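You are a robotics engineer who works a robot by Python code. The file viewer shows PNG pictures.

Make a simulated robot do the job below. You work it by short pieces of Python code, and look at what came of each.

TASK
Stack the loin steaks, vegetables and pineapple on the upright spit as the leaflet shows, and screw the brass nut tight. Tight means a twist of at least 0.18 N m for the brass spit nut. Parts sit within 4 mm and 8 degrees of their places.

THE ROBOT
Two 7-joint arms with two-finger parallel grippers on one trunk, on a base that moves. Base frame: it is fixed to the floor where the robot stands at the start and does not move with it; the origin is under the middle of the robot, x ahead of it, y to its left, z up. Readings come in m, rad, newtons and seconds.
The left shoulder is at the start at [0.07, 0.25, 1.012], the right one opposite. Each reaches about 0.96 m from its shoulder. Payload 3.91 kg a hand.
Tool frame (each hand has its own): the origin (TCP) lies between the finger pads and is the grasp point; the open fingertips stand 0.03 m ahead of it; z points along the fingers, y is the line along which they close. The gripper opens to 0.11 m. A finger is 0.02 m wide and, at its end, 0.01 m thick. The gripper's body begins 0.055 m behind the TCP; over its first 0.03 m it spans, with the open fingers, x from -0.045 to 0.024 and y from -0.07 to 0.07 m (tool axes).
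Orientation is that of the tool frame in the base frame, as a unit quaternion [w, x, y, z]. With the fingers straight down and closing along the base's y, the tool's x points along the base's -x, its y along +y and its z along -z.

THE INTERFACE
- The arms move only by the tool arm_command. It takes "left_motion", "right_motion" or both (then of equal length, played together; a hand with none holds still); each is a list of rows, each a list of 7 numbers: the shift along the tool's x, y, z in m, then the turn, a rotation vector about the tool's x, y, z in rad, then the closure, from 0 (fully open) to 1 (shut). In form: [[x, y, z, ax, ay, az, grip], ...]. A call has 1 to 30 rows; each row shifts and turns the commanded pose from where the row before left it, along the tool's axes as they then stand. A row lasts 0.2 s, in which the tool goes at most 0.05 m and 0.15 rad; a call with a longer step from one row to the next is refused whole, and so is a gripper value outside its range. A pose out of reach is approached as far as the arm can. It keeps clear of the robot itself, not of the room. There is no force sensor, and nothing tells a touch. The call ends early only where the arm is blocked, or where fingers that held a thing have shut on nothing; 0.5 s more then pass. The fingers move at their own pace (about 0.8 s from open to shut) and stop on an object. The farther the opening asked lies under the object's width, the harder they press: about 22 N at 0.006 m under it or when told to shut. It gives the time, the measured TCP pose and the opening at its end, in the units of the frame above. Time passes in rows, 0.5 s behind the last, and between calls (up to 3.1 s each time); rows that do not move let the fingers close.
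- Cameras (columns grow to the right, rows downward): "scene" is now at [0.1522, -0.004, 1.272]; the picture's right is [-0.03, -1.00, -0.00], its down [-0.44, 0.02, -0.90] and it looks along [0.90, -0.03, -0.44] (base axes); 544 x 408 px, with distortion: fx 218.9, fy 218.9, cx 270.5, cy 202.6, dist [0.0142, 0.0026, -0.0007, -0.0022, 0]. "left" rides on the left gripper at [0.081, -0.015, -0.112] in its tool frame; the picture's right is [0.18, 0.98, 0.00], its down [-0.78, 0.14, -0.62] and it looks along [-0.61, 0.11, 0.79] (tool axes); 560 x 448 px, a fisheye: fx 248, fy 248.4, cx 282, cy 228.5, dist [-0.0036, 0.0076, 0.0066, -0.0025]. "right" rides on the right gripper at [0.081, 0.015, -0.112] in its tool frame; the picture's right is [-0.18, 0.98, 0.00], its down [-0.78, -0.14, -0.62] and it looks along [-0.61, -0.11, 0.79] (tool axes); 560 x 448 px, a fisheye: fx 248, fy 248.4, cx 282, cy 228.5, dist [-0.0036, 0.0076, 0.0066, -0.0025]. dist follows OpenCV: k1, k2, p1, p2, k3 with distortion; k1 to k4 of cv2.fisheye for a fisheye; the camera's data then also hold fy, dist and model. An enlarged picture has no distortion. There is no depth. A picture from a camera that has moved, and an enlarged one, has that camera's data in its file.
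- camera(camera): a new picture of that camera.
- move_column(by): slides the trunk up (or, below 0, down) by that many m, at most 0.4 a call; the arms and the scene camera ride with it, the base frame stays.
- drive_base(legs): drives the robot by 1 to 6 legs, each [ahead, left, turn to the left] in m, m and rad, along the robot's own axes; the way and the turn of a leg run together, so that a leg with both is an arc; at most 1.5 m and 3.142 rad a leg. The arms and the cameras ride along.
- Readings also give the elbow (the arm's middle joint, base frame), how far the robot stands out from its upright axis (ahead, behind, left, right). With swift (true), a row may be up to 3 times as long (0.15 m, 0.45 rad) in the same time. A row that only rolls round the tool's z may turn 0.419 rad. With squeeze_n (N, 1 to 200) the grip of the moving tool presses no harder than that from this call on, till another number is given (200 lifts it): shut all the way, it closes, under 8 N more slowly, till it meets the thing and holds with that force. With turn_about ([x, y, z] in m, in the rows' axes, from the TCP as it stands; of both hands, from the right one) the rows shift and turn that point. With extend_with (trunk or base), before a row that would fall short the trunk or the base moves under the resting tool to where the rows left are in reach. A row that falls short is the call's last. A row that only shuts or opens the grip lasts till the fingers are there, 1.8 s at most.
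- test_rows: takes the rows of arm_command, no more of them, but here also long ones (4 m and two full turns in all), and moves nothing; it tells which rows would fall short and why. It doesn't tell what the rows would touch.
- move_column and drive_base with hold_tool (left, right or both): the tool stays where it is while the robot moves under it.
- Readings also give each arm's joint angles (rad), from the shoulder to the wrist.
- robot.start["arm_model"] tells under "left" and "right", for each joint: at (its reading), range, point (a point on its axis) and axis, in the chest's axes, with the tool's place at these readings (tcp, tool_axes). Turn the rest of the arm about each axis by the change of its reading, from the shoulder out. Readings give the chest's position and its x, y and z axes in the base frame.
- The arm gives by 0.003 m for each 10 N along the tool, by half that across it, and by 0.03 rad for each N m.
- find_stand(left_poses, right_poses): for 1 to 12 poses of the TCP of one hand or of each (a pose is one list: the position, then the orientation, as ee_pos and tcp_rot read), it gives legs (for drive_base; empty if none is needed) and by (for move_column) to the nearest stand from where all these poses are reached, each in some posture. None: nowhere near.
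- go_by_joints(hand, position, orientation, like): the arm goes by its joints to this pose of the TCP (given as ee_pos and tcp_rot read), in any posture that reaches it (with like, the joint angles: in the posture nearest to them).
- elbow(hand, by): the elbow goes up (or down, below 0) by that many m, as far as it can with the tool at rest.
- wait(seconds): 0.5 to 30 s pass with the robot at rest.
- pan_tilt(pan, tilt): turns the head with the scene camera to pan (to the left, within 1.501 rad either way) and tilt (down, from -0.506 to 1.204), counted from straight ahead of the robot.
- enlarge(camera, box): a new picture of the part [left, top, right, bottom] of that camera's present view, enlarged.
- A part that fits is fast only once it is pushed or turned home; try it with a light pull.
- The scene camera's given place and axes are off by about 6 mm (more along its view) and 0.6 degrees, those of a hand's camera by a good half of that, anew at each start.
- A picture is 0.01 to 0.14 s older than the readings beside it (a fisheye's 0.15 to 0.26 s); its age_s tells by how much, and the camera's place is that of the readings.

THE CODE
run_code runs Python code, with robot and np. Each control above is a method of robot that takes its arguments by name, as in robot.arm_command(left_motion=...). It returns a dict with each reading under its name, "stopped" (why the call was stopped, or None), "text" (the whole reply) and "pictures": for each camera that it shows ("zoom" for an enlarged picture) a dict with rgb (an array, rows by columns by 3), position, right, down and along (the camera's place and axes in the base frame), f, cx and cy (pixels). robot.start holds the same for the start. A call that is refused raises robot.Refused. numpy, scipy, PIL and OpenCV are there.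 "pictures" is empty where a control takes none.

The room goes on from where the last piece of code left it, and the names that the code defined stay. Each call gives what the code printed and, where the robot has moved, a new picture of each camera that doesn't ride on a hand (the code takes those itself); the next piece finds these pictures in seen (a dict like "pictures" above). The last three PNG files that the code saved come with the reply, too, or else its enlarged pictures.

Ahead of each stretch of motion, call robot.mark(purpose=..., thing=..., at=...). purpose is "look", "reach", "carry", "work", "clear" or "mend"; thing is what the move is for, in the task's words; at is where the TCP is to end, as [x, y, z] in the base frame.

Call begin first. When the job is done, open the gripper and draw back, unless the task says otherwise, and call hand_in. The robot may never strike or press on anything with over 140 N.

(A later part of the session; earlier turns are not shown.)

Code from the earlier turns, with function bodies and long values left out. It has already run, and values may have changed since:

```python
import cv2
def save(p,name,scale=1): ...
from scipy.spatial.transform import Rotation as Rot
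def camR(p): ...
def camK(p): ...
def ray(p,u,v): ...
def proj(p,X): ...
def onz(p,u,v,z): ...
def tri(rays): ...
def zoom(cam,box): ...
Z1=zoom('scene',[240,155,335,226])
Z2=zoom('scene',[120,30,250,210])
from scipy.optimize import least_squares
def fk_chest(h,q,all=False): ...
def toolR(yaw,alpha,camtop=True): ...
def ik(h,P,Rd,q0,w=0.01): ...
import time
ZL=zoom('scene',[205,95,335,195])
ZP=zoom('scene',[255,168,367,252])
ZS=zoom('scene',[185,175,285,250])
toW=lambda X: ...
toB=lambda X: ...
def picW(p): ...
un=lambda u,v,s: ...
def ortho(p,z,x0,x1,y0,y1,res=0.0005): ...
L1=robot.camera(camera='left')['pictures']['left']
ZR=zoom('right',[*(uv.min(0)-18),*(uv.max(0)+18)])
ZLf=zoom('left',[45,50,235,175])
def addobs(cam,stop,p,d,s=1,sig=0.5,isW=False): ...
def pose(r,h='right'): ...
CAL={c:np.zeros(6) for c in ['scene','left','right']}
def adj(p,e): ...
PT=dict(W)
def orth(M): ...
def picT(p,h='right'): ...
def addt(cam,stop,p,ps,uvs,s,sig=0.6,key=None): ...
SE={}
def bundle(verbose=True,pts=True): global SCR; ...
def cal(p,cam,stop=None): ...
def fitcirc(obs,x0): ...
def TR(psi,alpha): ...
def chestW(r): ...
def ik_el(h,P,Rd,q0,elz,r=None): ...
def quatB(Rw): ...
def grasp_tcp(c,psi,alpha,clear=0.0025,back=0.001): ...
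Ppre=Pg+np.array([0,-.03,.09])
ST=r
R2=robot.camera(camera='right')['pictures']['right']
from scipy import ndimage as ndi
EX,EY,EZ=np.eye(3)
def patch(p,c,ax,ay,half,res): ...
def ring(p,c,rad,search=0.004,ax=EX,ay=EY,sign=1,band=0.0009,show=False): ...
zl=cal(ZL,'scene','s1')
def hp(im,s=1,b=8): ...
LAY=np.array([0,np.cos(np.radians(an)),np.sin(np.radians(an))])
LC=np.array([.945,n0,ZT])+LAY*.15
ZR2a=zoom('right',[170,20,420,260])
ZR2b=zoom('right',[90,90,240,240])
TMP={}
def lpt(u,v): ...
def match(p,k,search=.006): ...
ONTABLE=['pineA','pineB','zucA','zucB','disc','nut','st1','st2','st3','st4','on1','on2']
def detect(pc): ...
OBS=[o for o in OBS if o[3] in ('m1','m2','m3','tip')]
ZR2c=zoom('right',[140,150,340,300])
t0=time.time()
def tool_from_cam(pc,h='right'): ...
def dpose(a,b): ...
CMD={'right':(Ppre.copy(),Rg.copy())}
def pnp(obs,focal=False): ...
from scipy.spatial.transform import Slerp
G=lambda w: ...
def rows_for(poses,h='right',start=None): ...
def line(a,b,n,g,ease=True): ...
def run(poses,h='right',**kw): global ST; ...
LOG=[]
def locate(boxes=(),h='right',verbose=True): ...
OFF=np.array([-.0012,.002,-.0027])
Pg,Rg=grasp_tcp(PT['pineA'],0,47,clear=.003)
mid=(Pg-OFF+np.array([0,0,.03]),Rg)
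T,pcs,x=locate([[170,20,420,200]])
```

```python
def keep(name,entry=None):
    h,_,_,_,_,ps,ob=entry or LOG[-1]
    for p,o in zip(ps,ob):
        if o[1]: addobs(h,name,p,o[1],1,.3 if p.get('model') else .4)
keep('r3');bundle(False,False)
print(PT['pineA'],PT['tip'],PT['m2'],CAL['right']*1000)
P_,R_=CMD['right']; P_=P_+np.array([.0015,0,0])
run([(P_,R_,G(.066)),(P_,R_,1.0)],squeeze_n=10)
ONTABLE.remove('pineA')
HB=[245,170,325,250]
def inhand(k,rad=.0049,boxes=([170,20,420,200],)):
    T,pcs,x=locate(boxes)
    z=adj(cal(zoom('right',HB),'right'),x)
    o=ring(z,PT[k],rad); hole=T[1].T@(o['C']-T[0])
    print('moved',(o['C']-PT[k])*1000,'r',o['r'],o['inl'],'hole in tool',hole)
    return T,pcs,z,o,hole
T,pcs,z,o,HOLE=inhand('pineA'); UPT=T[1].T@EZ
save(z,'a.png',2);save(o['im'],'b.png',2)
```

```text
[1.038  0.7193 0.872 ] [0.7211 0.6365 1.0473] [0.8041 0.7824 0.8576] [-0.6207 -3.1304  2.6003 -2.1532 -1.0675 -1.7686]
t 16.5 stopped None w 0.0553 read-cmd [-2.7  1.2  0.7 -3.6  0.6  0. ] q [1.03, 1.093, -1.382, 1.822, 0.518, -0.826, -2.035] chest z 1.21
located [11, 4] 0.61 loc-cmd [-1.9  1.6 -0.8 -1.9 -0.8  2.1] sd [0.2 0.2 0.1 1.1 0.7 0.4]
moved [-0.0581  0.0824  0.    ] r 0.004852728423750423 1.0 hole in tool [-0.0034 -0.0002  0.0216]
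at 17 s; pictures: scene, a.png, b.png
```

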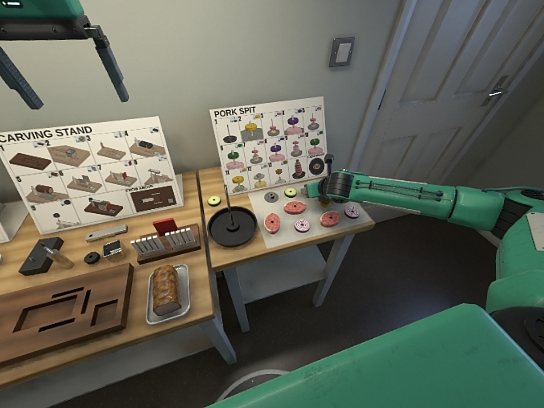

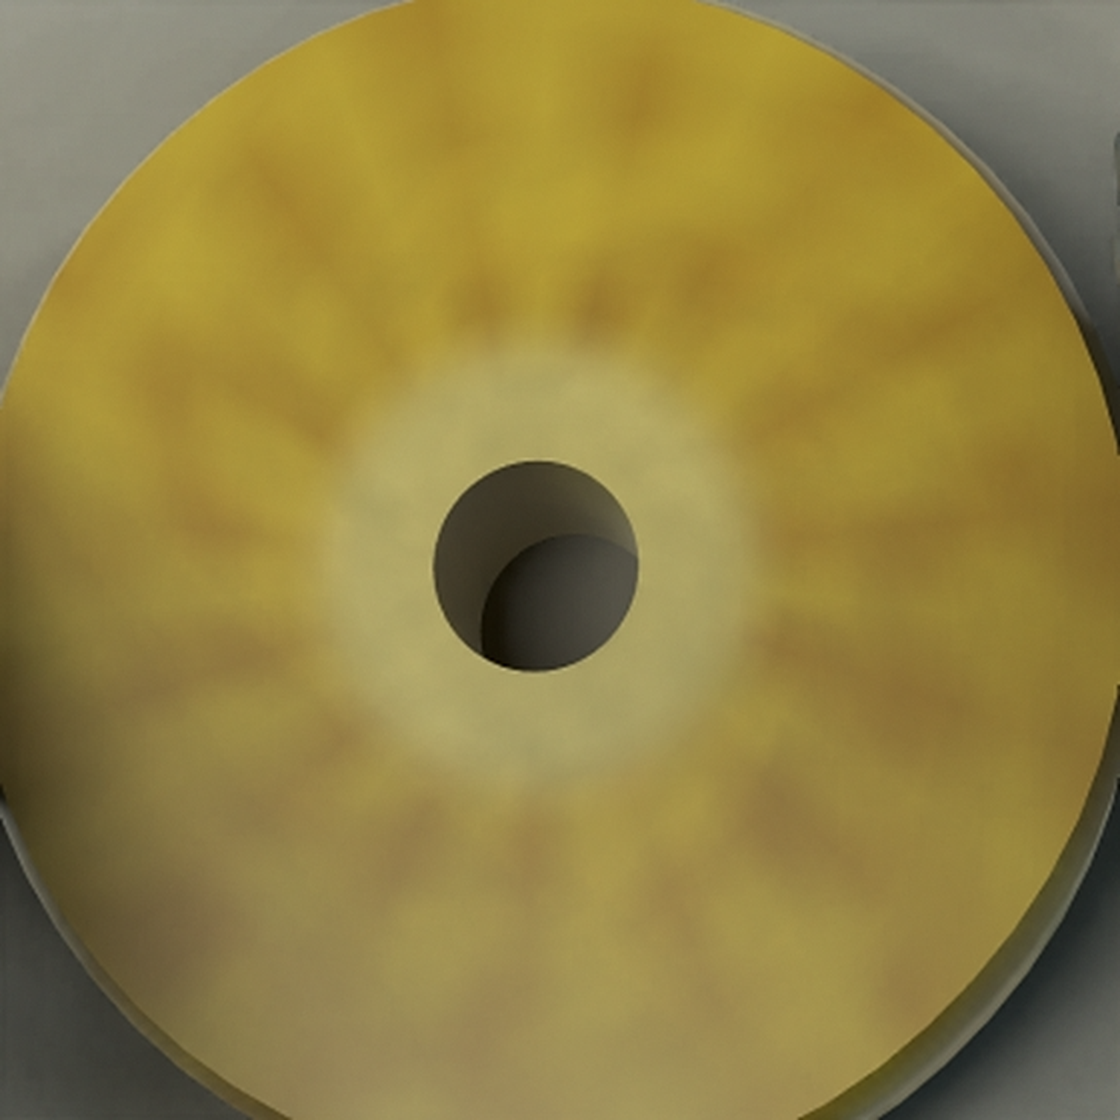

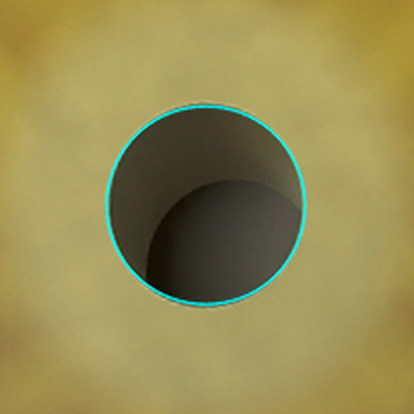

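```python
def bez(a,b,c1,c2,g,vmax=.044,wmax=.135,nmin=3,rs=(0,1)):
    cp=[a[0],a[0]+np.array(c1),b[0]+np.array(c2),b[0]]
    u=np.linspace(0,1,400)[:,None]; C=(1-u)**3*cp[0]+3*(1-u)**2*u*cp[1]+3*(1-u)*u**2*cp[2]+u**3*cp[3]
    Ls=np.r_[0,np.cumsum(np.linalg.norm(np.diff(C,axis=0),axis=1))]; Ls/=Ls[-1]
    sl=Slerp([0,1],Rot.from_matrix([a[1],b[1]]))
    for n in range(nmin,60):
        s=np.arange(1,n+1)/n; s=.4*s+.6*(.5-.5*np.cos(np.pi*s))
        out=[(np.array([np.interp(si,Ls,C[:,j]) for j in range(3)]),sl(np.clip((si-rs[0])/(rs[1]-rs[0]),0,1)).as_matrix(),g(si) if callable(g) else g) for si in s]
        rw=np.array(rows_for(out,start=a))
        if np.linalg.norm(rw[:,:3],axis=1).max()<=vmax and np.linalg.norm(rw[:,3:6],axis=1).max()<=wmax: return out
ZT=PT['m2'][2]; TIP=PT['tip'].copy(); HUBZ=TIP[2]-.1703
TH={k:PT[k][2]-ZT for k in ['pineA','pineB','zucA','zucB','disc','nut','st1','st2','st3','st4','on1','on2']};print(TH)
def above(k,Rd,gap):   # true TCP for the part's underside to be gap above the tip
    return TIP+EZ*(gap+TH[k])-Rd@HOLE
OFF=np.array([-.002,.0015,-.001])
Rp=TR(0,47); goal=(above('pineA',Rp,.008)-OFF,Rp)
path=bez(CMD['right'],goal,[0,0,.16],[.06,0,.07],1.0)
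print(np.array([p[0] for p in path]))
print(robot.test_rows(right_motion=rows_for(path+[(goal[0]-EZ*.18,Rp,1)]))['text'])
```

```text
{'pineA': np.float64(0.014398983495118145), 'pineB': np.float64(0.014400071489071187), 'zucA': np.float64(0.011176545923582304), 'zucB': np.float64(0.011193944211309481), 'disc': np.float64(0.014250094603417862), 'nut': np.float64(0.01945526573967793), 'st1': np.float64(0.015304343374167861), 'st2': np.float64(0.015360403271560186), 'st3': np.float64(0.01532855806701805), 'st4': np.float64(0.015346023161063482), 'on1': np.float64(0.010297363648900215), 'on2': np.float64(0.010281463281359038)}
[[1.0392 0.7041 0.9059]
 [1.0352 0.7028 0.928 ]
 [1.0258 0.6998 0.9546]
 [1.0097 0.6947 0.9837]
 [0.9866 0.6876 1.0127]
 [0.9576 0.6787 1.0398]
 [0.9242 0.6688 1.0636]
 [0.8883 0.6584 1.0831]
 [0.8517 0.6482 1.0977]
 [0.8162 0.6389 1.1066]
 [0.7836 0.631  1.1096]
 [0.756  0.6253 1.1065]
 [0.7355 0.6222 1.0982]
 [0.7234 0.6215 1.0879]]
every row is in reach
at 17 s; pictures: scene
```

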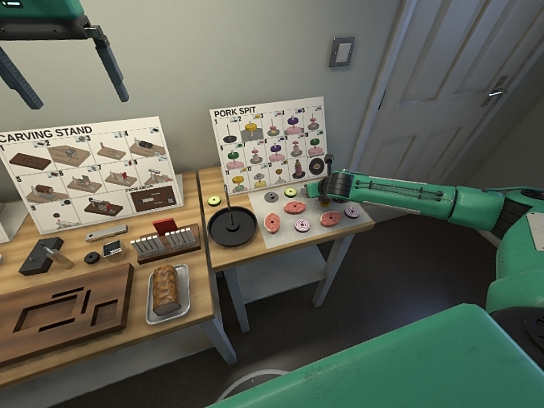

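```python
robot.mark(purpose='carry',thing='first pineapple slice',at=toB(goal[0]-EZ*(.008+TIP[2]-HUBZ)).tolist())
run(path)
def circ3(c,r,n=48):
    a=np.linspace(0,2*np.pi,n,endpoint=False); return c+r*np.c_[np.cos(a),np.sin(a),0*a]
def draw(p,items,s=2):
    im=cv2.resize(p['rgb'],None,fx=s,fy=s,interpolation=cv2.INTER_CUBIC)
    for X,col in items:
        for u,v in (proj(p,X)+.5)*s-.5: cv2.circle(im,(int(u*16),int(v*16)),20,col,-1,cv2.LINE_AA,4)
    return im
def around(cam,X,half=40):
    p=robot.camera(camera=cam)['pictures'][cam]; uv=proj(cal(p,cam),X)[0]
    a=.75 if cam=='scene' else 1
    return zoom(cam,[uv[0]-half,uv[1]-half*a,uv[0]+half,uv[1]+half*a])
def check(k,rad=.0049):
    T,pcs,x=locate([[280,60,440,220],[180,120,330,270]])
    z=adj(cal(zoom('right',HB),'right'),x)
    Hc=T[0]+T[1]@HOLE; o=ring(z,Hc,rad,search=.002)
    bot=o['C']-T[1]@UPT*TH[k]
    print('slip',((o['C']-Hc)*1000).round(2),'r',round(o['r']*1000,2),o['inl'],'underside - tip',((bot-TIP)*1000).round(2))
    return T,pcs,z,bot
T,pcs,z,bot=check('pineA')
save(pcs[0],'a.png',2);save(draw(z,[(circ3(TIP,.003),(255,0,0)),(circ3(bot,.0049),(0,255,255))]),'b.png')
save(around('left',TIP),'c.png',2)
```

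```text
t 20.4 stopped None w 0.0545 read-cmd [-0.1 -0.2  0.1 -3.6  0.6  0. ] q [1.389, 0.476, -1.354, 2.107, 0.661, -1.724, -1.693] chest z 1.2114
located [18, 10, 1] 1.22 loc-cmd [-2.8  0.4  0.4 -4.6  3.9  1.4] sd [0.4 0.5 0.2 1.1 0.8 0.6]
slip [-0.01  0.18  0.  ] r 4.76 0.75 underside - tip [-0.92 -0.98  9.34]
at 20 s; pictures: scene, a.png, b.png, c.png
```

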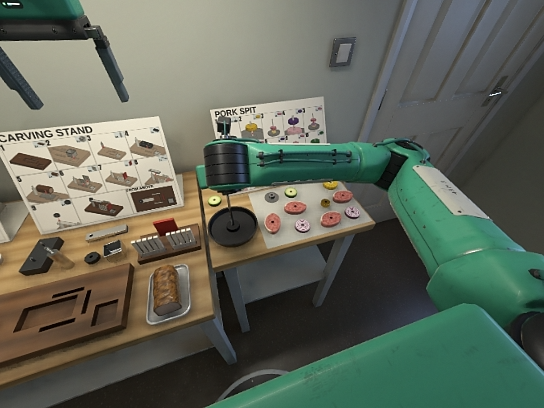

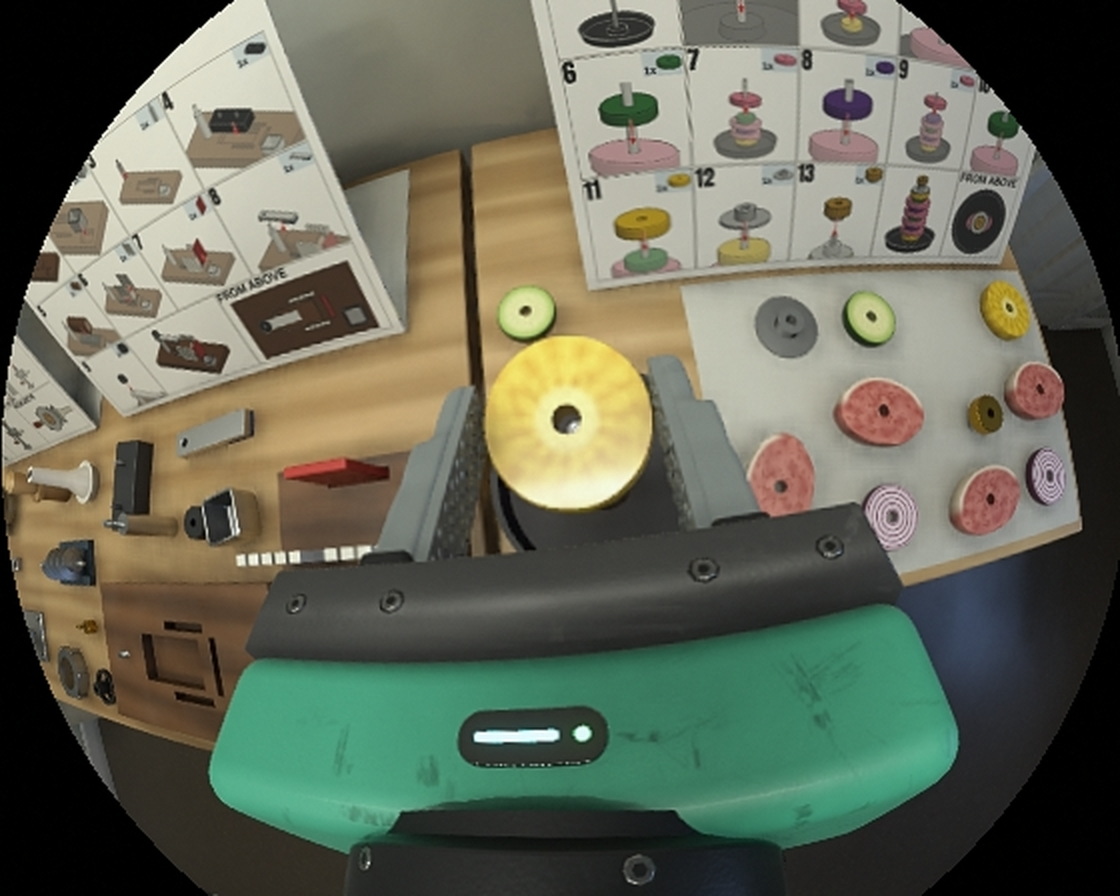

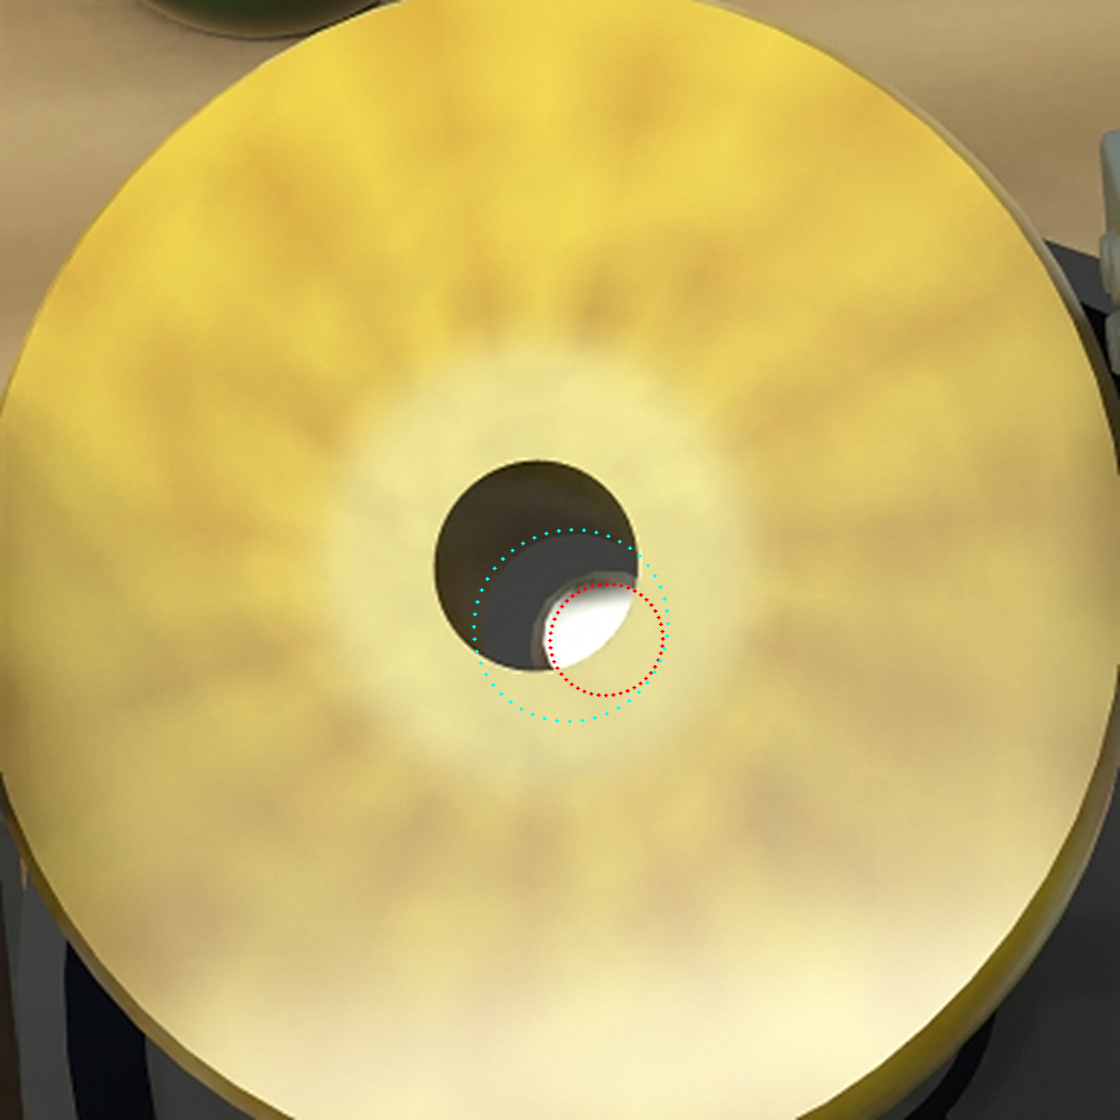

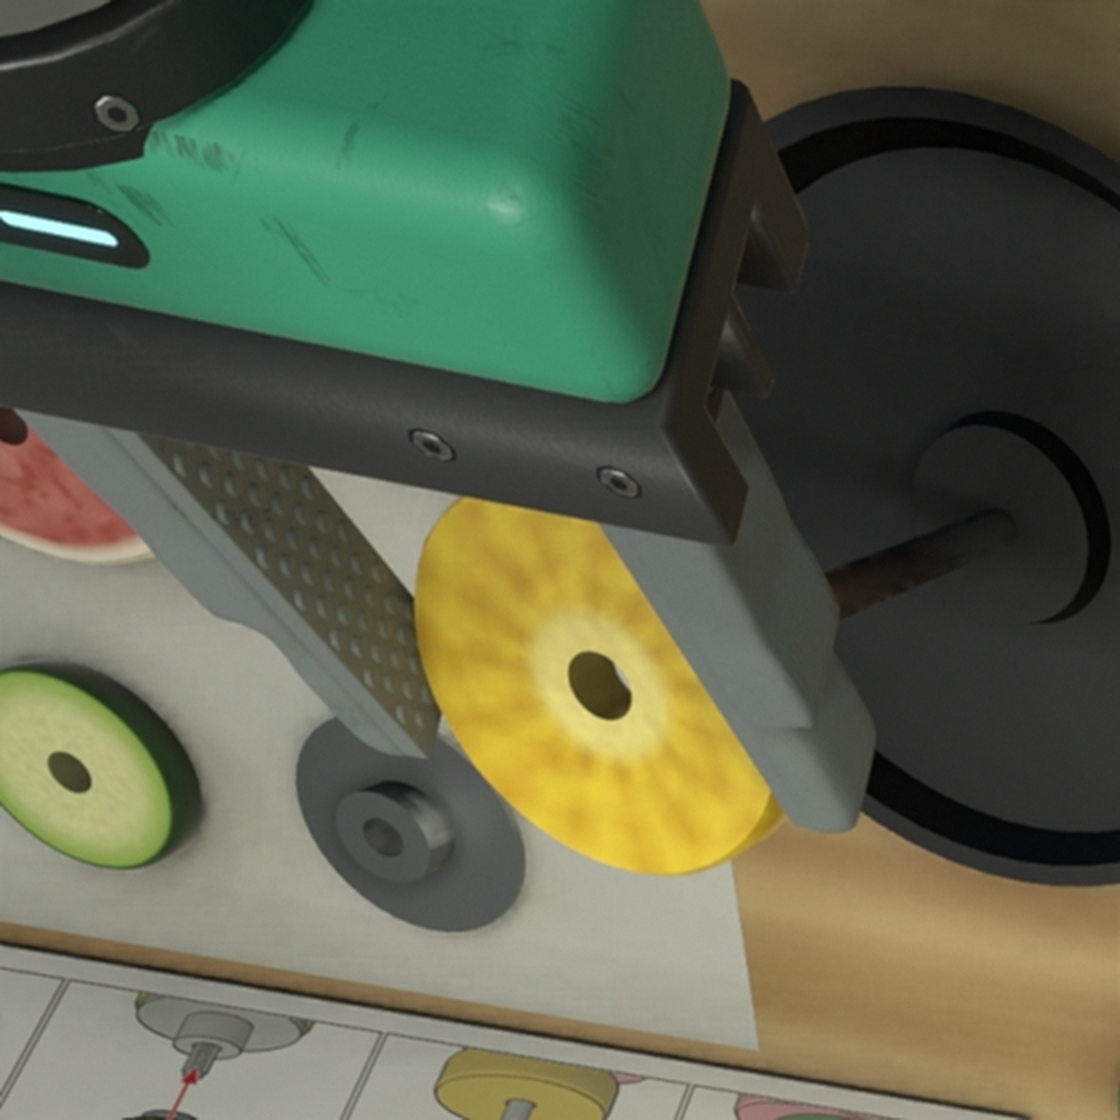

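```python
P_,R_=CMD['right']; a=(P_+np.array([.0007,.001,-.005]),R_); b=(a[0]-EZ*.045,R_)
run([(a[0],R_,1.0)]+line(a,b,5,1.0))
T,pcs,z,bot=check('pineA')
top=bot+EZ*TH['pineA']
save(draw(z,[(circ3(TIP,.003),(255,0,0)),(circ3(np.r_[TIP[:2],top[2]],.004),(0,255,0))]),'b.png')
save(around('left',TIP),'c.png',2)
```

```text
t 21.9 stopped None w 0.0543 read-cmd [-1.1  0.3  0.9  2.7  3.8  2.3] q [1.318, 0.49, -1.421, 2.101, 0.56, -1.663, -1.663] chest z 1.2114
located [15, 8, 1] 1.26 loc-cmd [-1.9  0.2  2.3 -4.1  5.7  3.6] sd [0.3 0.4 0.2 1.  0.9 0.6]
slip [-0.17  0.34  0.  ] r 4.93 0.8055555555555556 underside - tip [  0.42  -0.03 -38.76]
at 22 s; pictures: scene, b.png, c.png
```

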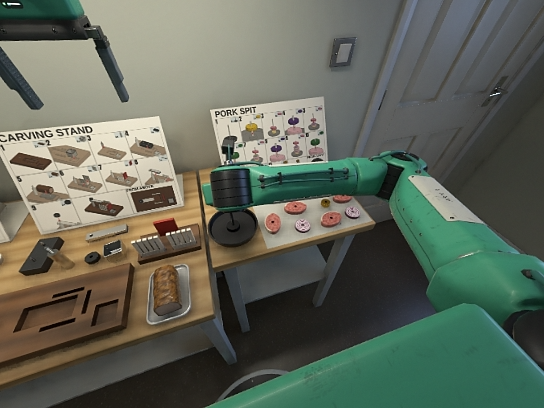

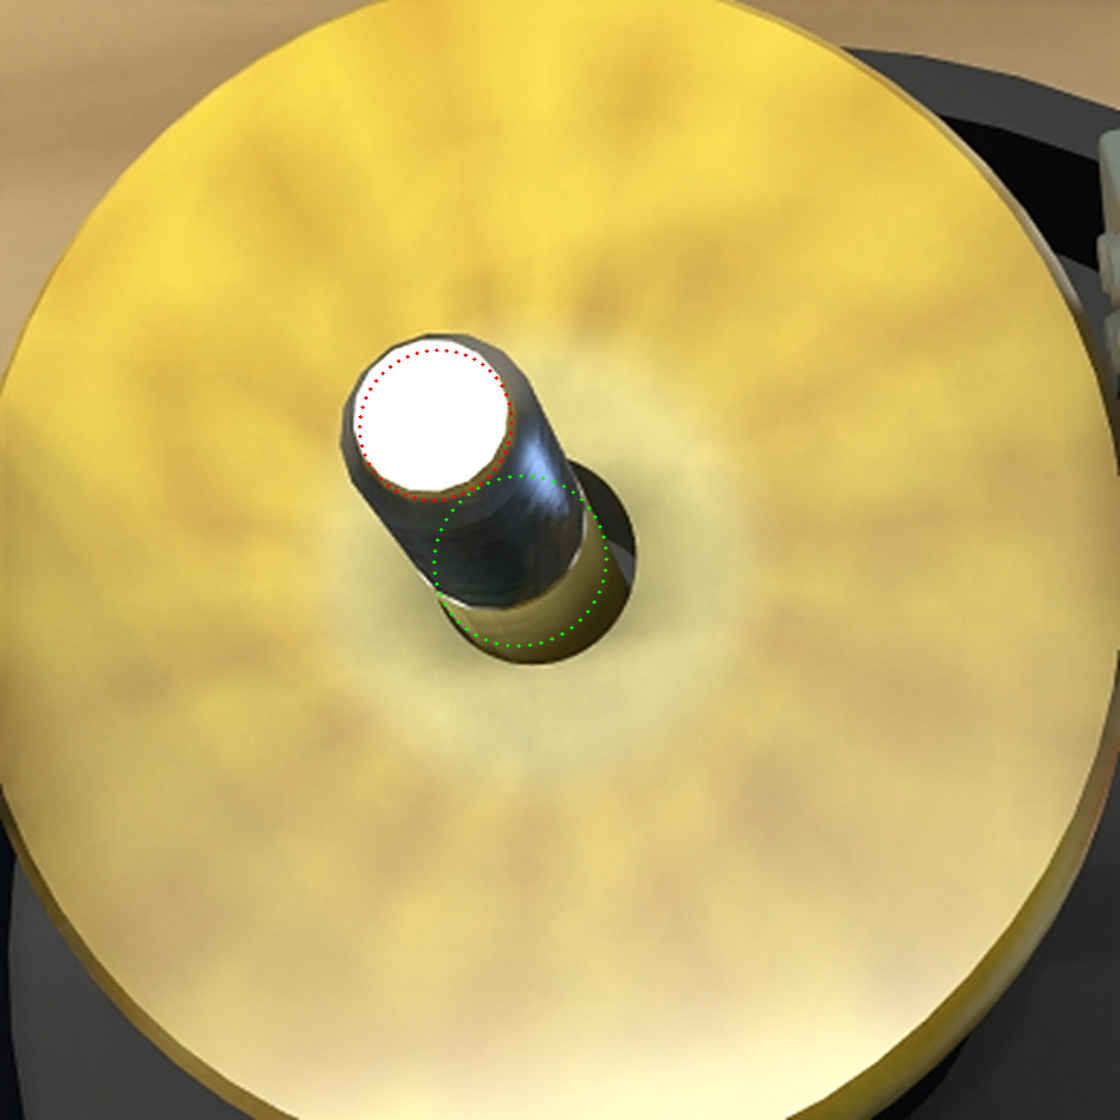

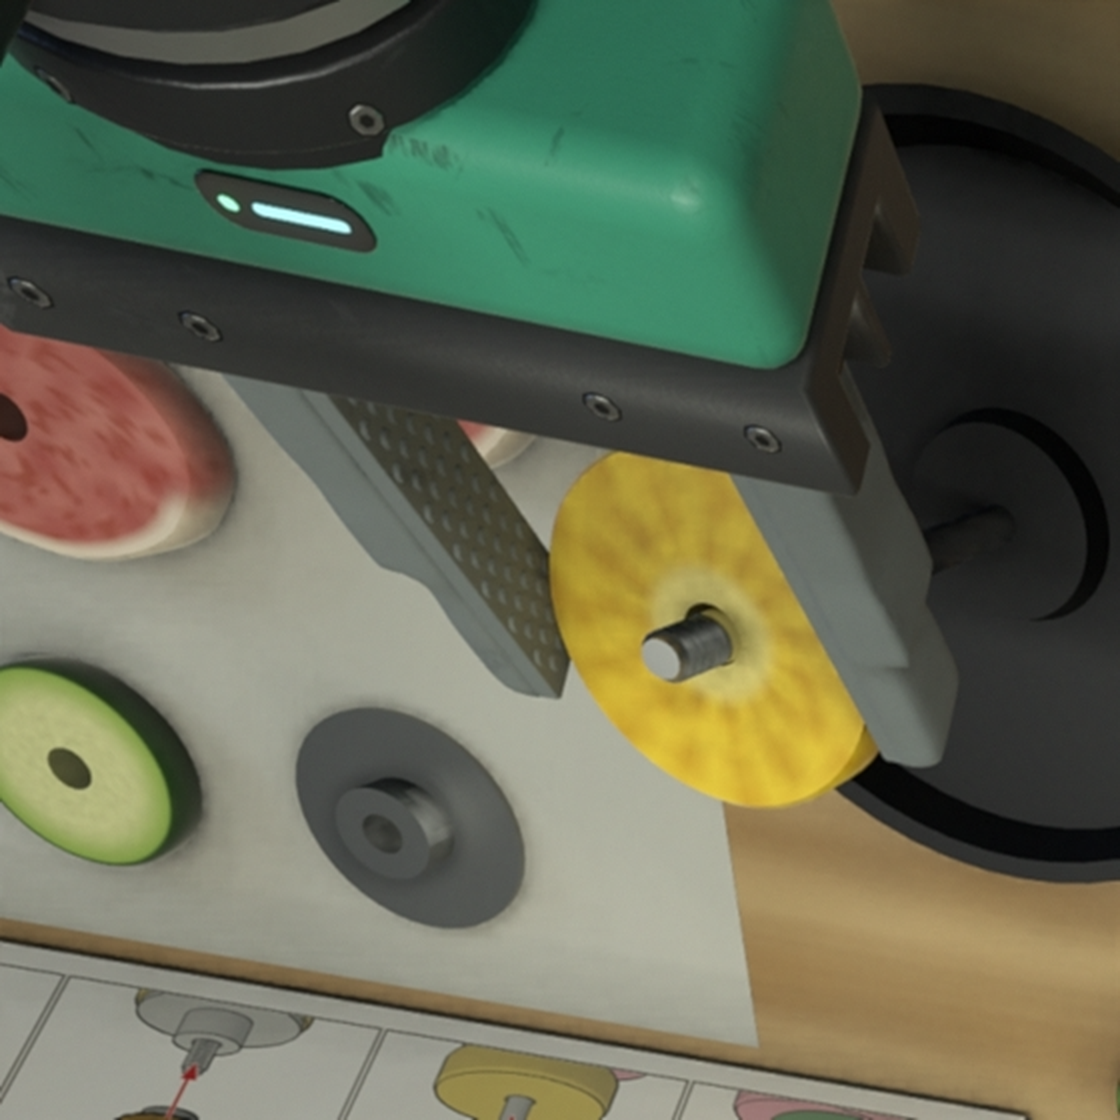

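```python
P_,R_=CMD['right']; b=(P_+np.array([-.0004,0,-.124]),R_)
run(line(CMD['right'],b,10,1.0))
T,pcs,z,bot=check('pineA')
print('tool-based underside',(T[0]+T[1]@(HOLE-UPT*TH['pineA'])-TIP)*1000)
top=bot+EZ*TH['pineA']
save(draw(pcs[0],[(circ3(np.r_[TIP[:2],TIP[2]-.1686],.08),(255,0,0)),(circ3(np.r_[TIP[:2],top[2]],.004),(0,255,0))]),'a.png')
save(around('left',TIP-EZ*.1,55),'c.png',2)
```

```text
t 24.2 stopped None w 0.0547 read-cmd [-1.   0.3 -0.8 -0.5  1.2  1.2] q [1.147, 0.492, -1.571, 2.002, 0.323, -1.508, -1.592] chest z 1.2114
located [4, 0, 0] 0.21 loc-cmd [-1.4  0.3 -0.5 -5.3  5.9  1.4] sd [0.7 0.9 1.  3.9 3.6 2.4]
slip [-0.13  0.34  0.  ] r 4.92 0.8194444444444444 underside - tip [   0.59    0.01 -165.54]
tool-based underside [   0.7223   -0.3319 -165.5418]
at 24 s; pictures: scene, a.png, c.png
```

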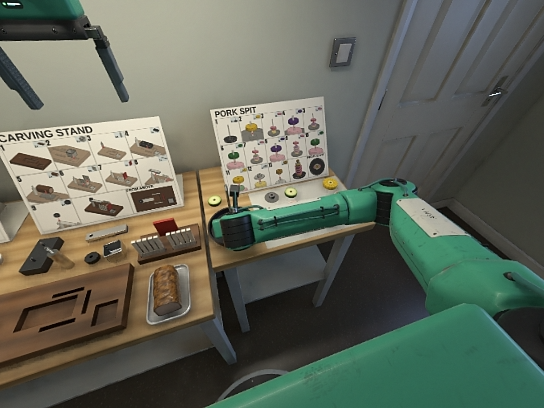

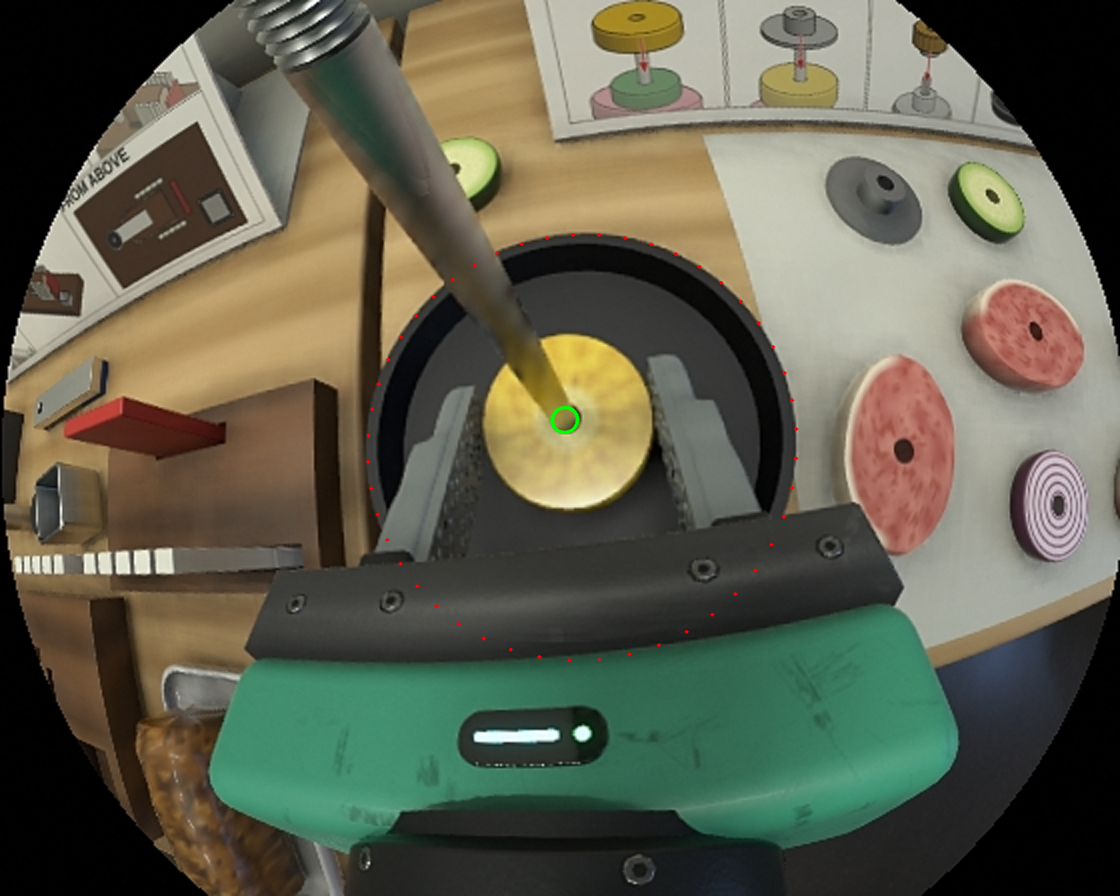

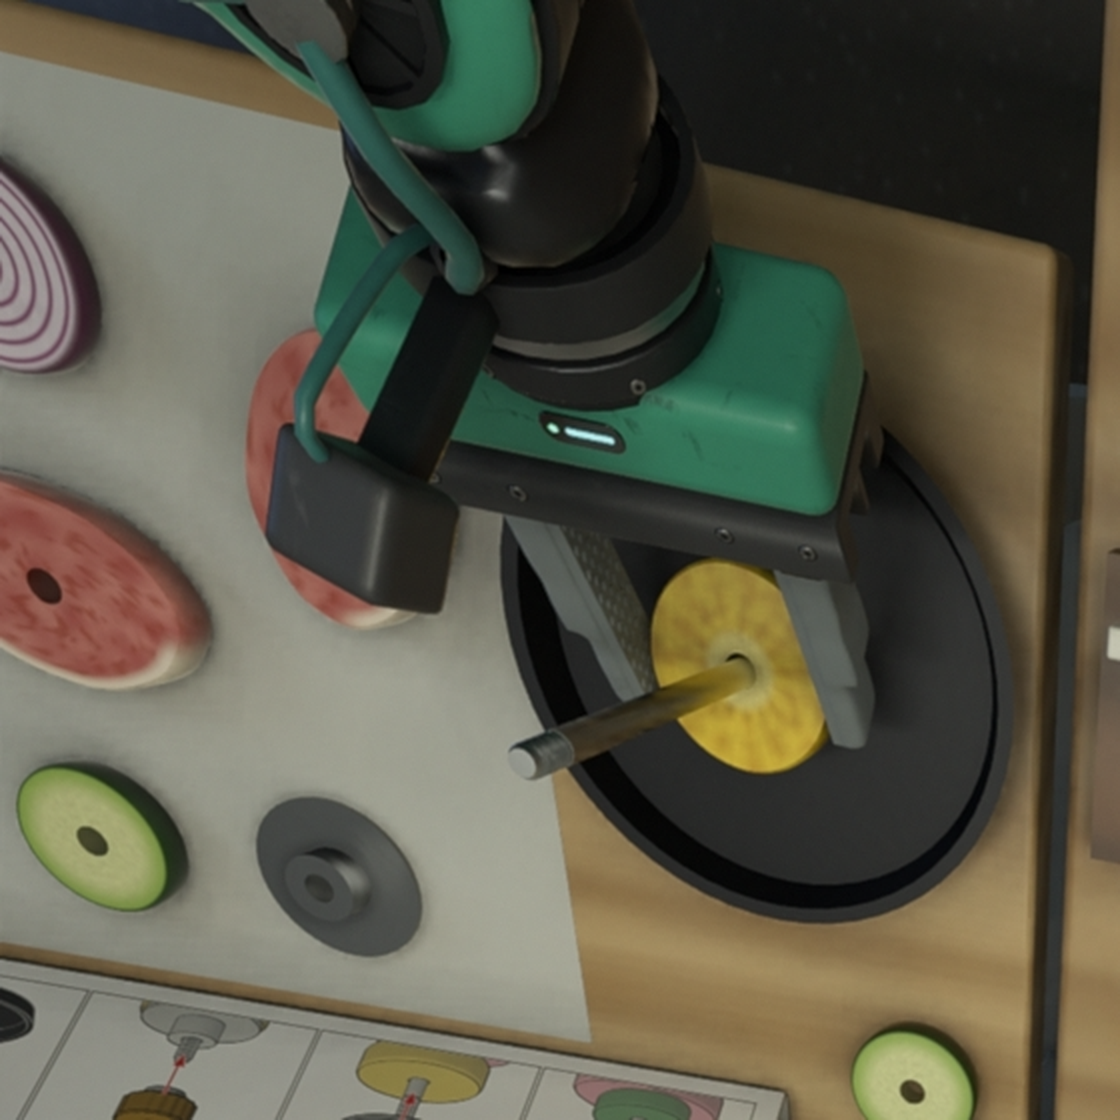

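```python
def setdown(d,w):
    P_,R_=CMD['right']; b=(P_+np.array(d),R_); n=max(1,int(np.ceil(np.linalg.norm(d)/.012)))
    run(line(CMD['right'],b,n,1.0)+[(b[0],R_,1.0)])
def release_and_reach(prev,k,name,psi,alpha,wopen,wgrasp,off=(-.002,.002,-.002),clear=.005,go=True):
    P_,R_=CMD['right']; f=R_[:,2]*[1,1,0]; f/=np.linalg.norm(f)
    out=(P_-f*.04+EZ*.03,R_)
    Pg,Rg=grasp_tcp(PT[k],psi,alpha,clear=clear)
    p1=[(P_,R_,G(wopen))]
    p2=[(P_-f*.012+EZ*.01,R_,G(wopen)),(out[0],R_,G(wopen))]+bez(out,(Pg-np.array(off),Rg),-f*.035+EZ*.025+EX*.02,[0,0,.11],G(wgrasp),rs=(0,.8))
    if not go: return p1+p2
    robot.mark(purpose='clear',thing=prev,at=toB(P_).tolist()); run(p1)
    robot.mark(purpose='reach',thing=name,at=toB(Pg).tolist()); run(p2)
    T,pcs,x=locate([[170,20,420,200]])
    Pg,Rg=grasp_tcp(PT[k],psi,alpha,clear=.002)
    print('tool-goal',dpose(T,(Pg,Rg)))
    return T,pcs,Pg,Rg
setdown([-.0003,0,-.0045],None)
T,pcs,Pg,Rg=release_and_reach('first pineapple slice','st2','first loin steak',-9.5,47,.08,.094)
save(pcs[0],'a.png',2)
save(around('scene',TIP-EZ*.1,45),'b.png',2)
```

```text
t 24.7 stopped None w 0.0547 read-cmd [-1.   0.1 -0.4 -0.5  1.2  1.2] q [1.141, 0.492, -1.574, 1.997, 0.316, -1.503, -1.588] chest z 1.2114
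t 25.4 stopped None w 0.0796 read-cmd [ 0.4  0.2 -1.5 -2.9  2.3  0.8] q [1.14, 0.492, -1.574, 1.993, 0.316, -1.501, -1.59] chest z 1.2114
t 28.6 stopped None w 0.0936 read-cmd [-0.3 -0.1  0.3 -5.5 -0.3 -2.1] q [1.091, 0.97, -1.531, 2.054, 0.325, -1.236, -1.63] chest z 1.2106
located [12, 5] 0.9 loc-cmd [-0.1  0.9 -0.3 -5.9  2.1 -0.7] sd [0.1 0.2 0.1 1.  0.7 0.4]
tool-goal [ 1.9 -1.1  4.7 -5.9  2.1 -0.7]
at 29 s; pictures: scene, a.png, b.png
```

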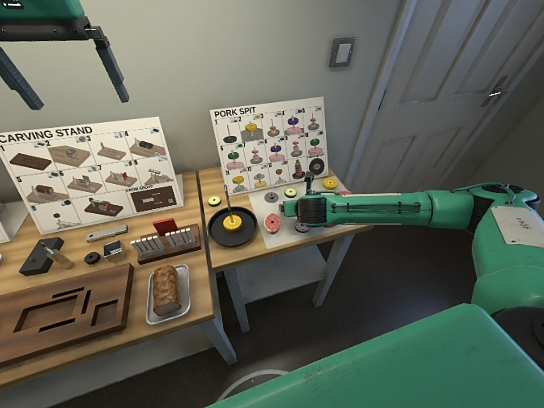

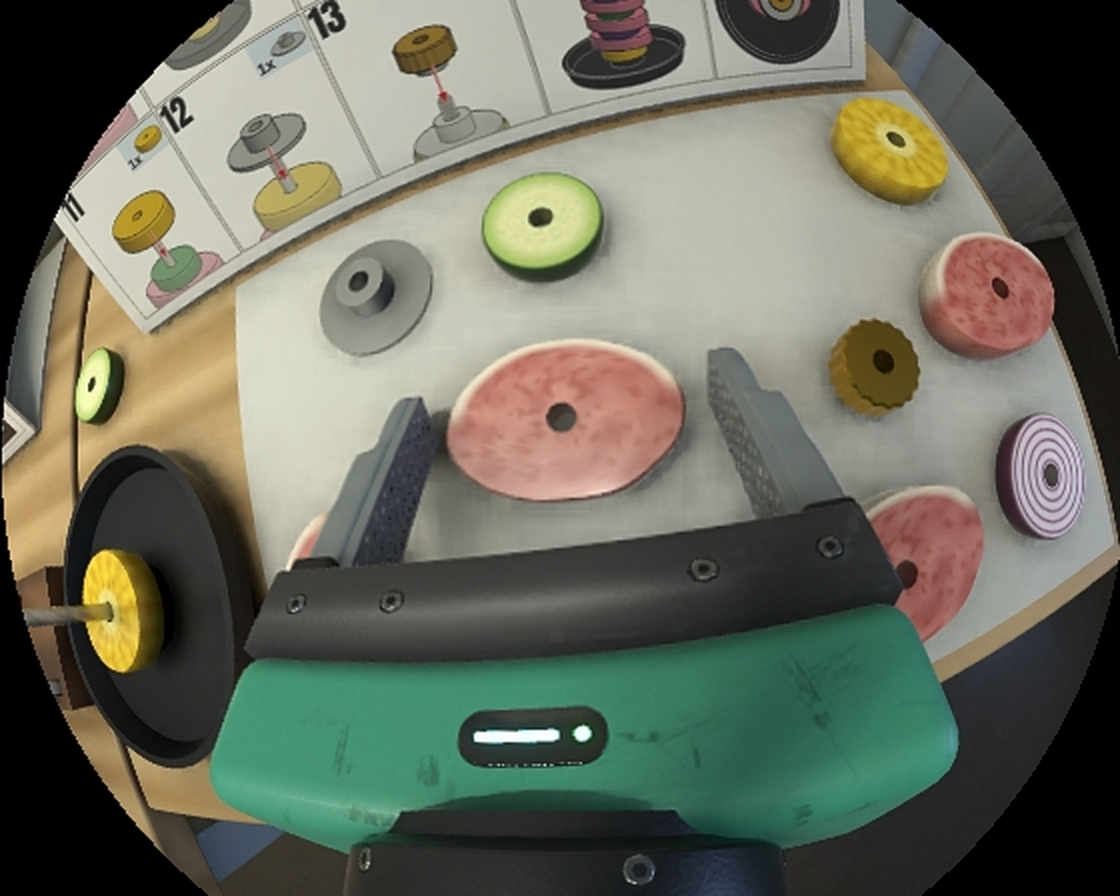

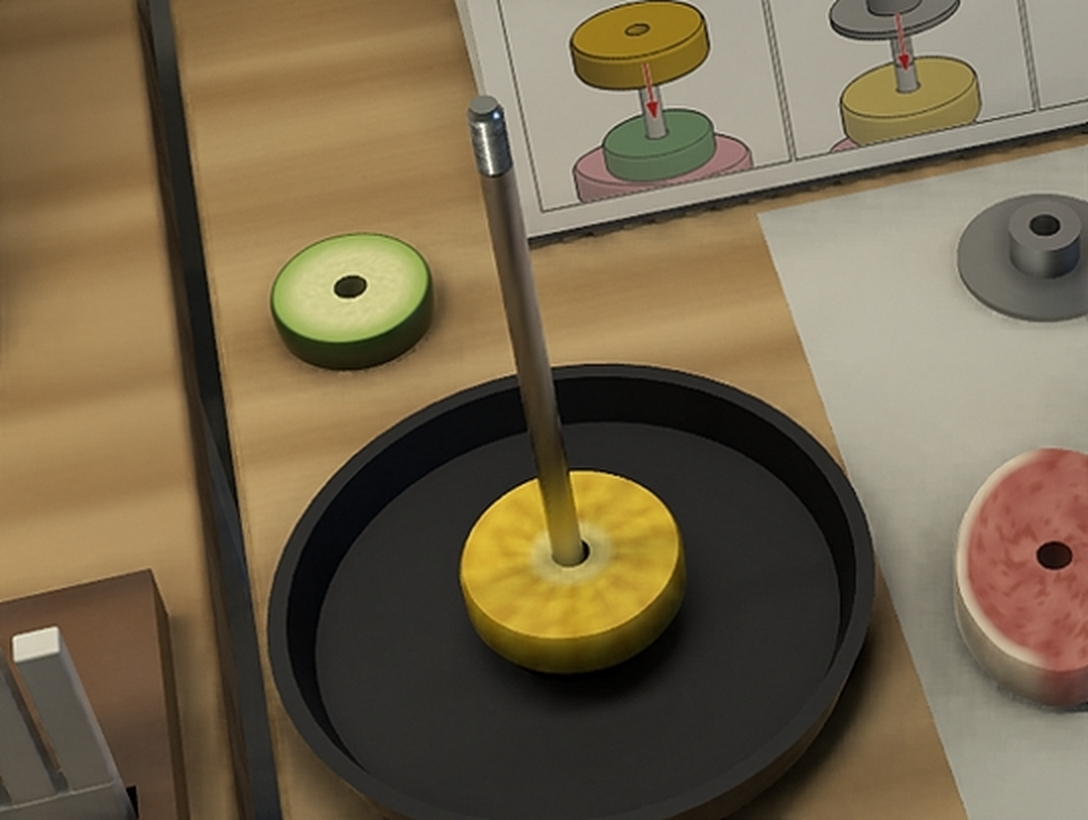

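```python
def stack(guess,rad=None):
    _,ps,x=locate([[205,95,335,195],[185,175,285,250]],h='scene',verbose=False)
    p=ps[2]; o=ring(p,np.r_[TIP[:2],guess],.0049,search=.003)
    X,e=tri([ray(p,*o['uv']),(TIP,EZ)])
    print('stack top by hole',round(X[2],4),'expected',round(guess,4),'side',round(e[0]*2000,1),o['inl'])
    return draw(p,[(circ3(TIP,.003,16),(255,0,0)),(circ3(np.r_[TIP[:2],guess],rad or .0049),(0,255,255))])
STACK=HUBZ+TH['pineA']
save(stack(STACK,.028),'b.png')
def steak_yaw(p,c,y0):
    im,_=patch(p,c,EX,EY,.046,.0002); n=im.shape[0]//2
    f=ndi.gaussian_filter(im.astype(float),(1.5,1.5,0)); g=(f[...,0]-f[...,2])/(f.sum(2)+30)*600+f.mean(2)*.5
    a=np.linspace(0,2*np.pi,120,endpoint=False); x=np.array([0,0,.039,.027,np.radians(y0)])
    rad=lambda x,a:1/np.hypot(np.cos(a-x[4])/x[2],np.sin(a-x[4])/x[3])
    rr=rad(x,a)[:,None]+np.arange(-.003,.003,.0001)
    v=ndi.map_coordinates(g,[n-rr*np.sin(a)[:,None]/.0002,n+rr*np.cos(a)[:,None]/.0002],order=1)
    e=rr[np.arange(120),np.diff(v,axis=1).argmin(1)]; ex,ey=e*np.cos(a),e*np.sin(a)
    s=least_squares(lambda x:np.hypot(ex-x[0],ey-x[1])-rad(x,np.arctan2(ey-x[1],ex-x[0])),x,loss='soft_l1',f_scale=.0007,x_scale=[1e-3]*4+[.03])
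    im=im.copy()
    for u,w in zip(ex,ey): cv2.circle(im,(int(n+u/.0002),int(n-w/.0002)),1,(0,0,255),-1)
    print('steak',(s.x[:4]*1000).round(1),'yaw',np.degrees(s.x[4]).round(1)); return im
ST2REF=patch(pcs[0],PT['st2'],EX,EY,.046,.0002)[0]
save(steak_yaw(pcs[0],PT['st2'],-9.5),'a.png',2)
def grip(k,T,Pg,Rg=None,w=None,sq=10,rad=.0049,boxes=([170,20,420,200],)):
    global HOLE,UPT
    P_,R_=CMD['right']; P_=P_+(Pg-T[0]); R_=R_ if Rg is None else Rg
    run([(P_,R_,G(w or ST['right_grip_width']-.004)),(P_,R_,1.0)],squeeze_n=sq)
    ONTABLE.remove(k)
    T,pcs,z,o,HOLE=inhand(k,rad,boxes); UPT=T[1].T@EZ
    return T,pcs,z
T,pcs,z=grip('st2',T,Pg)
steak_yaw(pcs[0],PT['st2'],-9.5);save(pcs[0],'c.png',2)
```

```text
stack top by hole 0.8919 expected 0.8914 side 0.4 0.75
steak [-0.1  0.  39.2 26.4] yaw -9.2
t 30.1 stopped None w 0.077 read-cmd [-0.6  0.1  1.3 -3.1  2.5 -0. ] q [1.084, 0.962, -1.532, 2.046, 0.314, -1.23, -1.625] chest z 1.2106
located [11, 3] 0.86 loc-cmd [-1.4  1.1  0.1 -3.   2.7  0.1] sd [0.2 0.2 0.1 1.1 0.8 0.4]
moved [-1.5954 -0.0226  0.    ] r 0.004861860357167439 1.0 hole in tool [-0.0013 -0.0003  0.0202]
steak [-1.8  0.2 37.8 26.4] yaw -9.1
at 30 s; pictures: scene, b.png, a.png, c.png
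```

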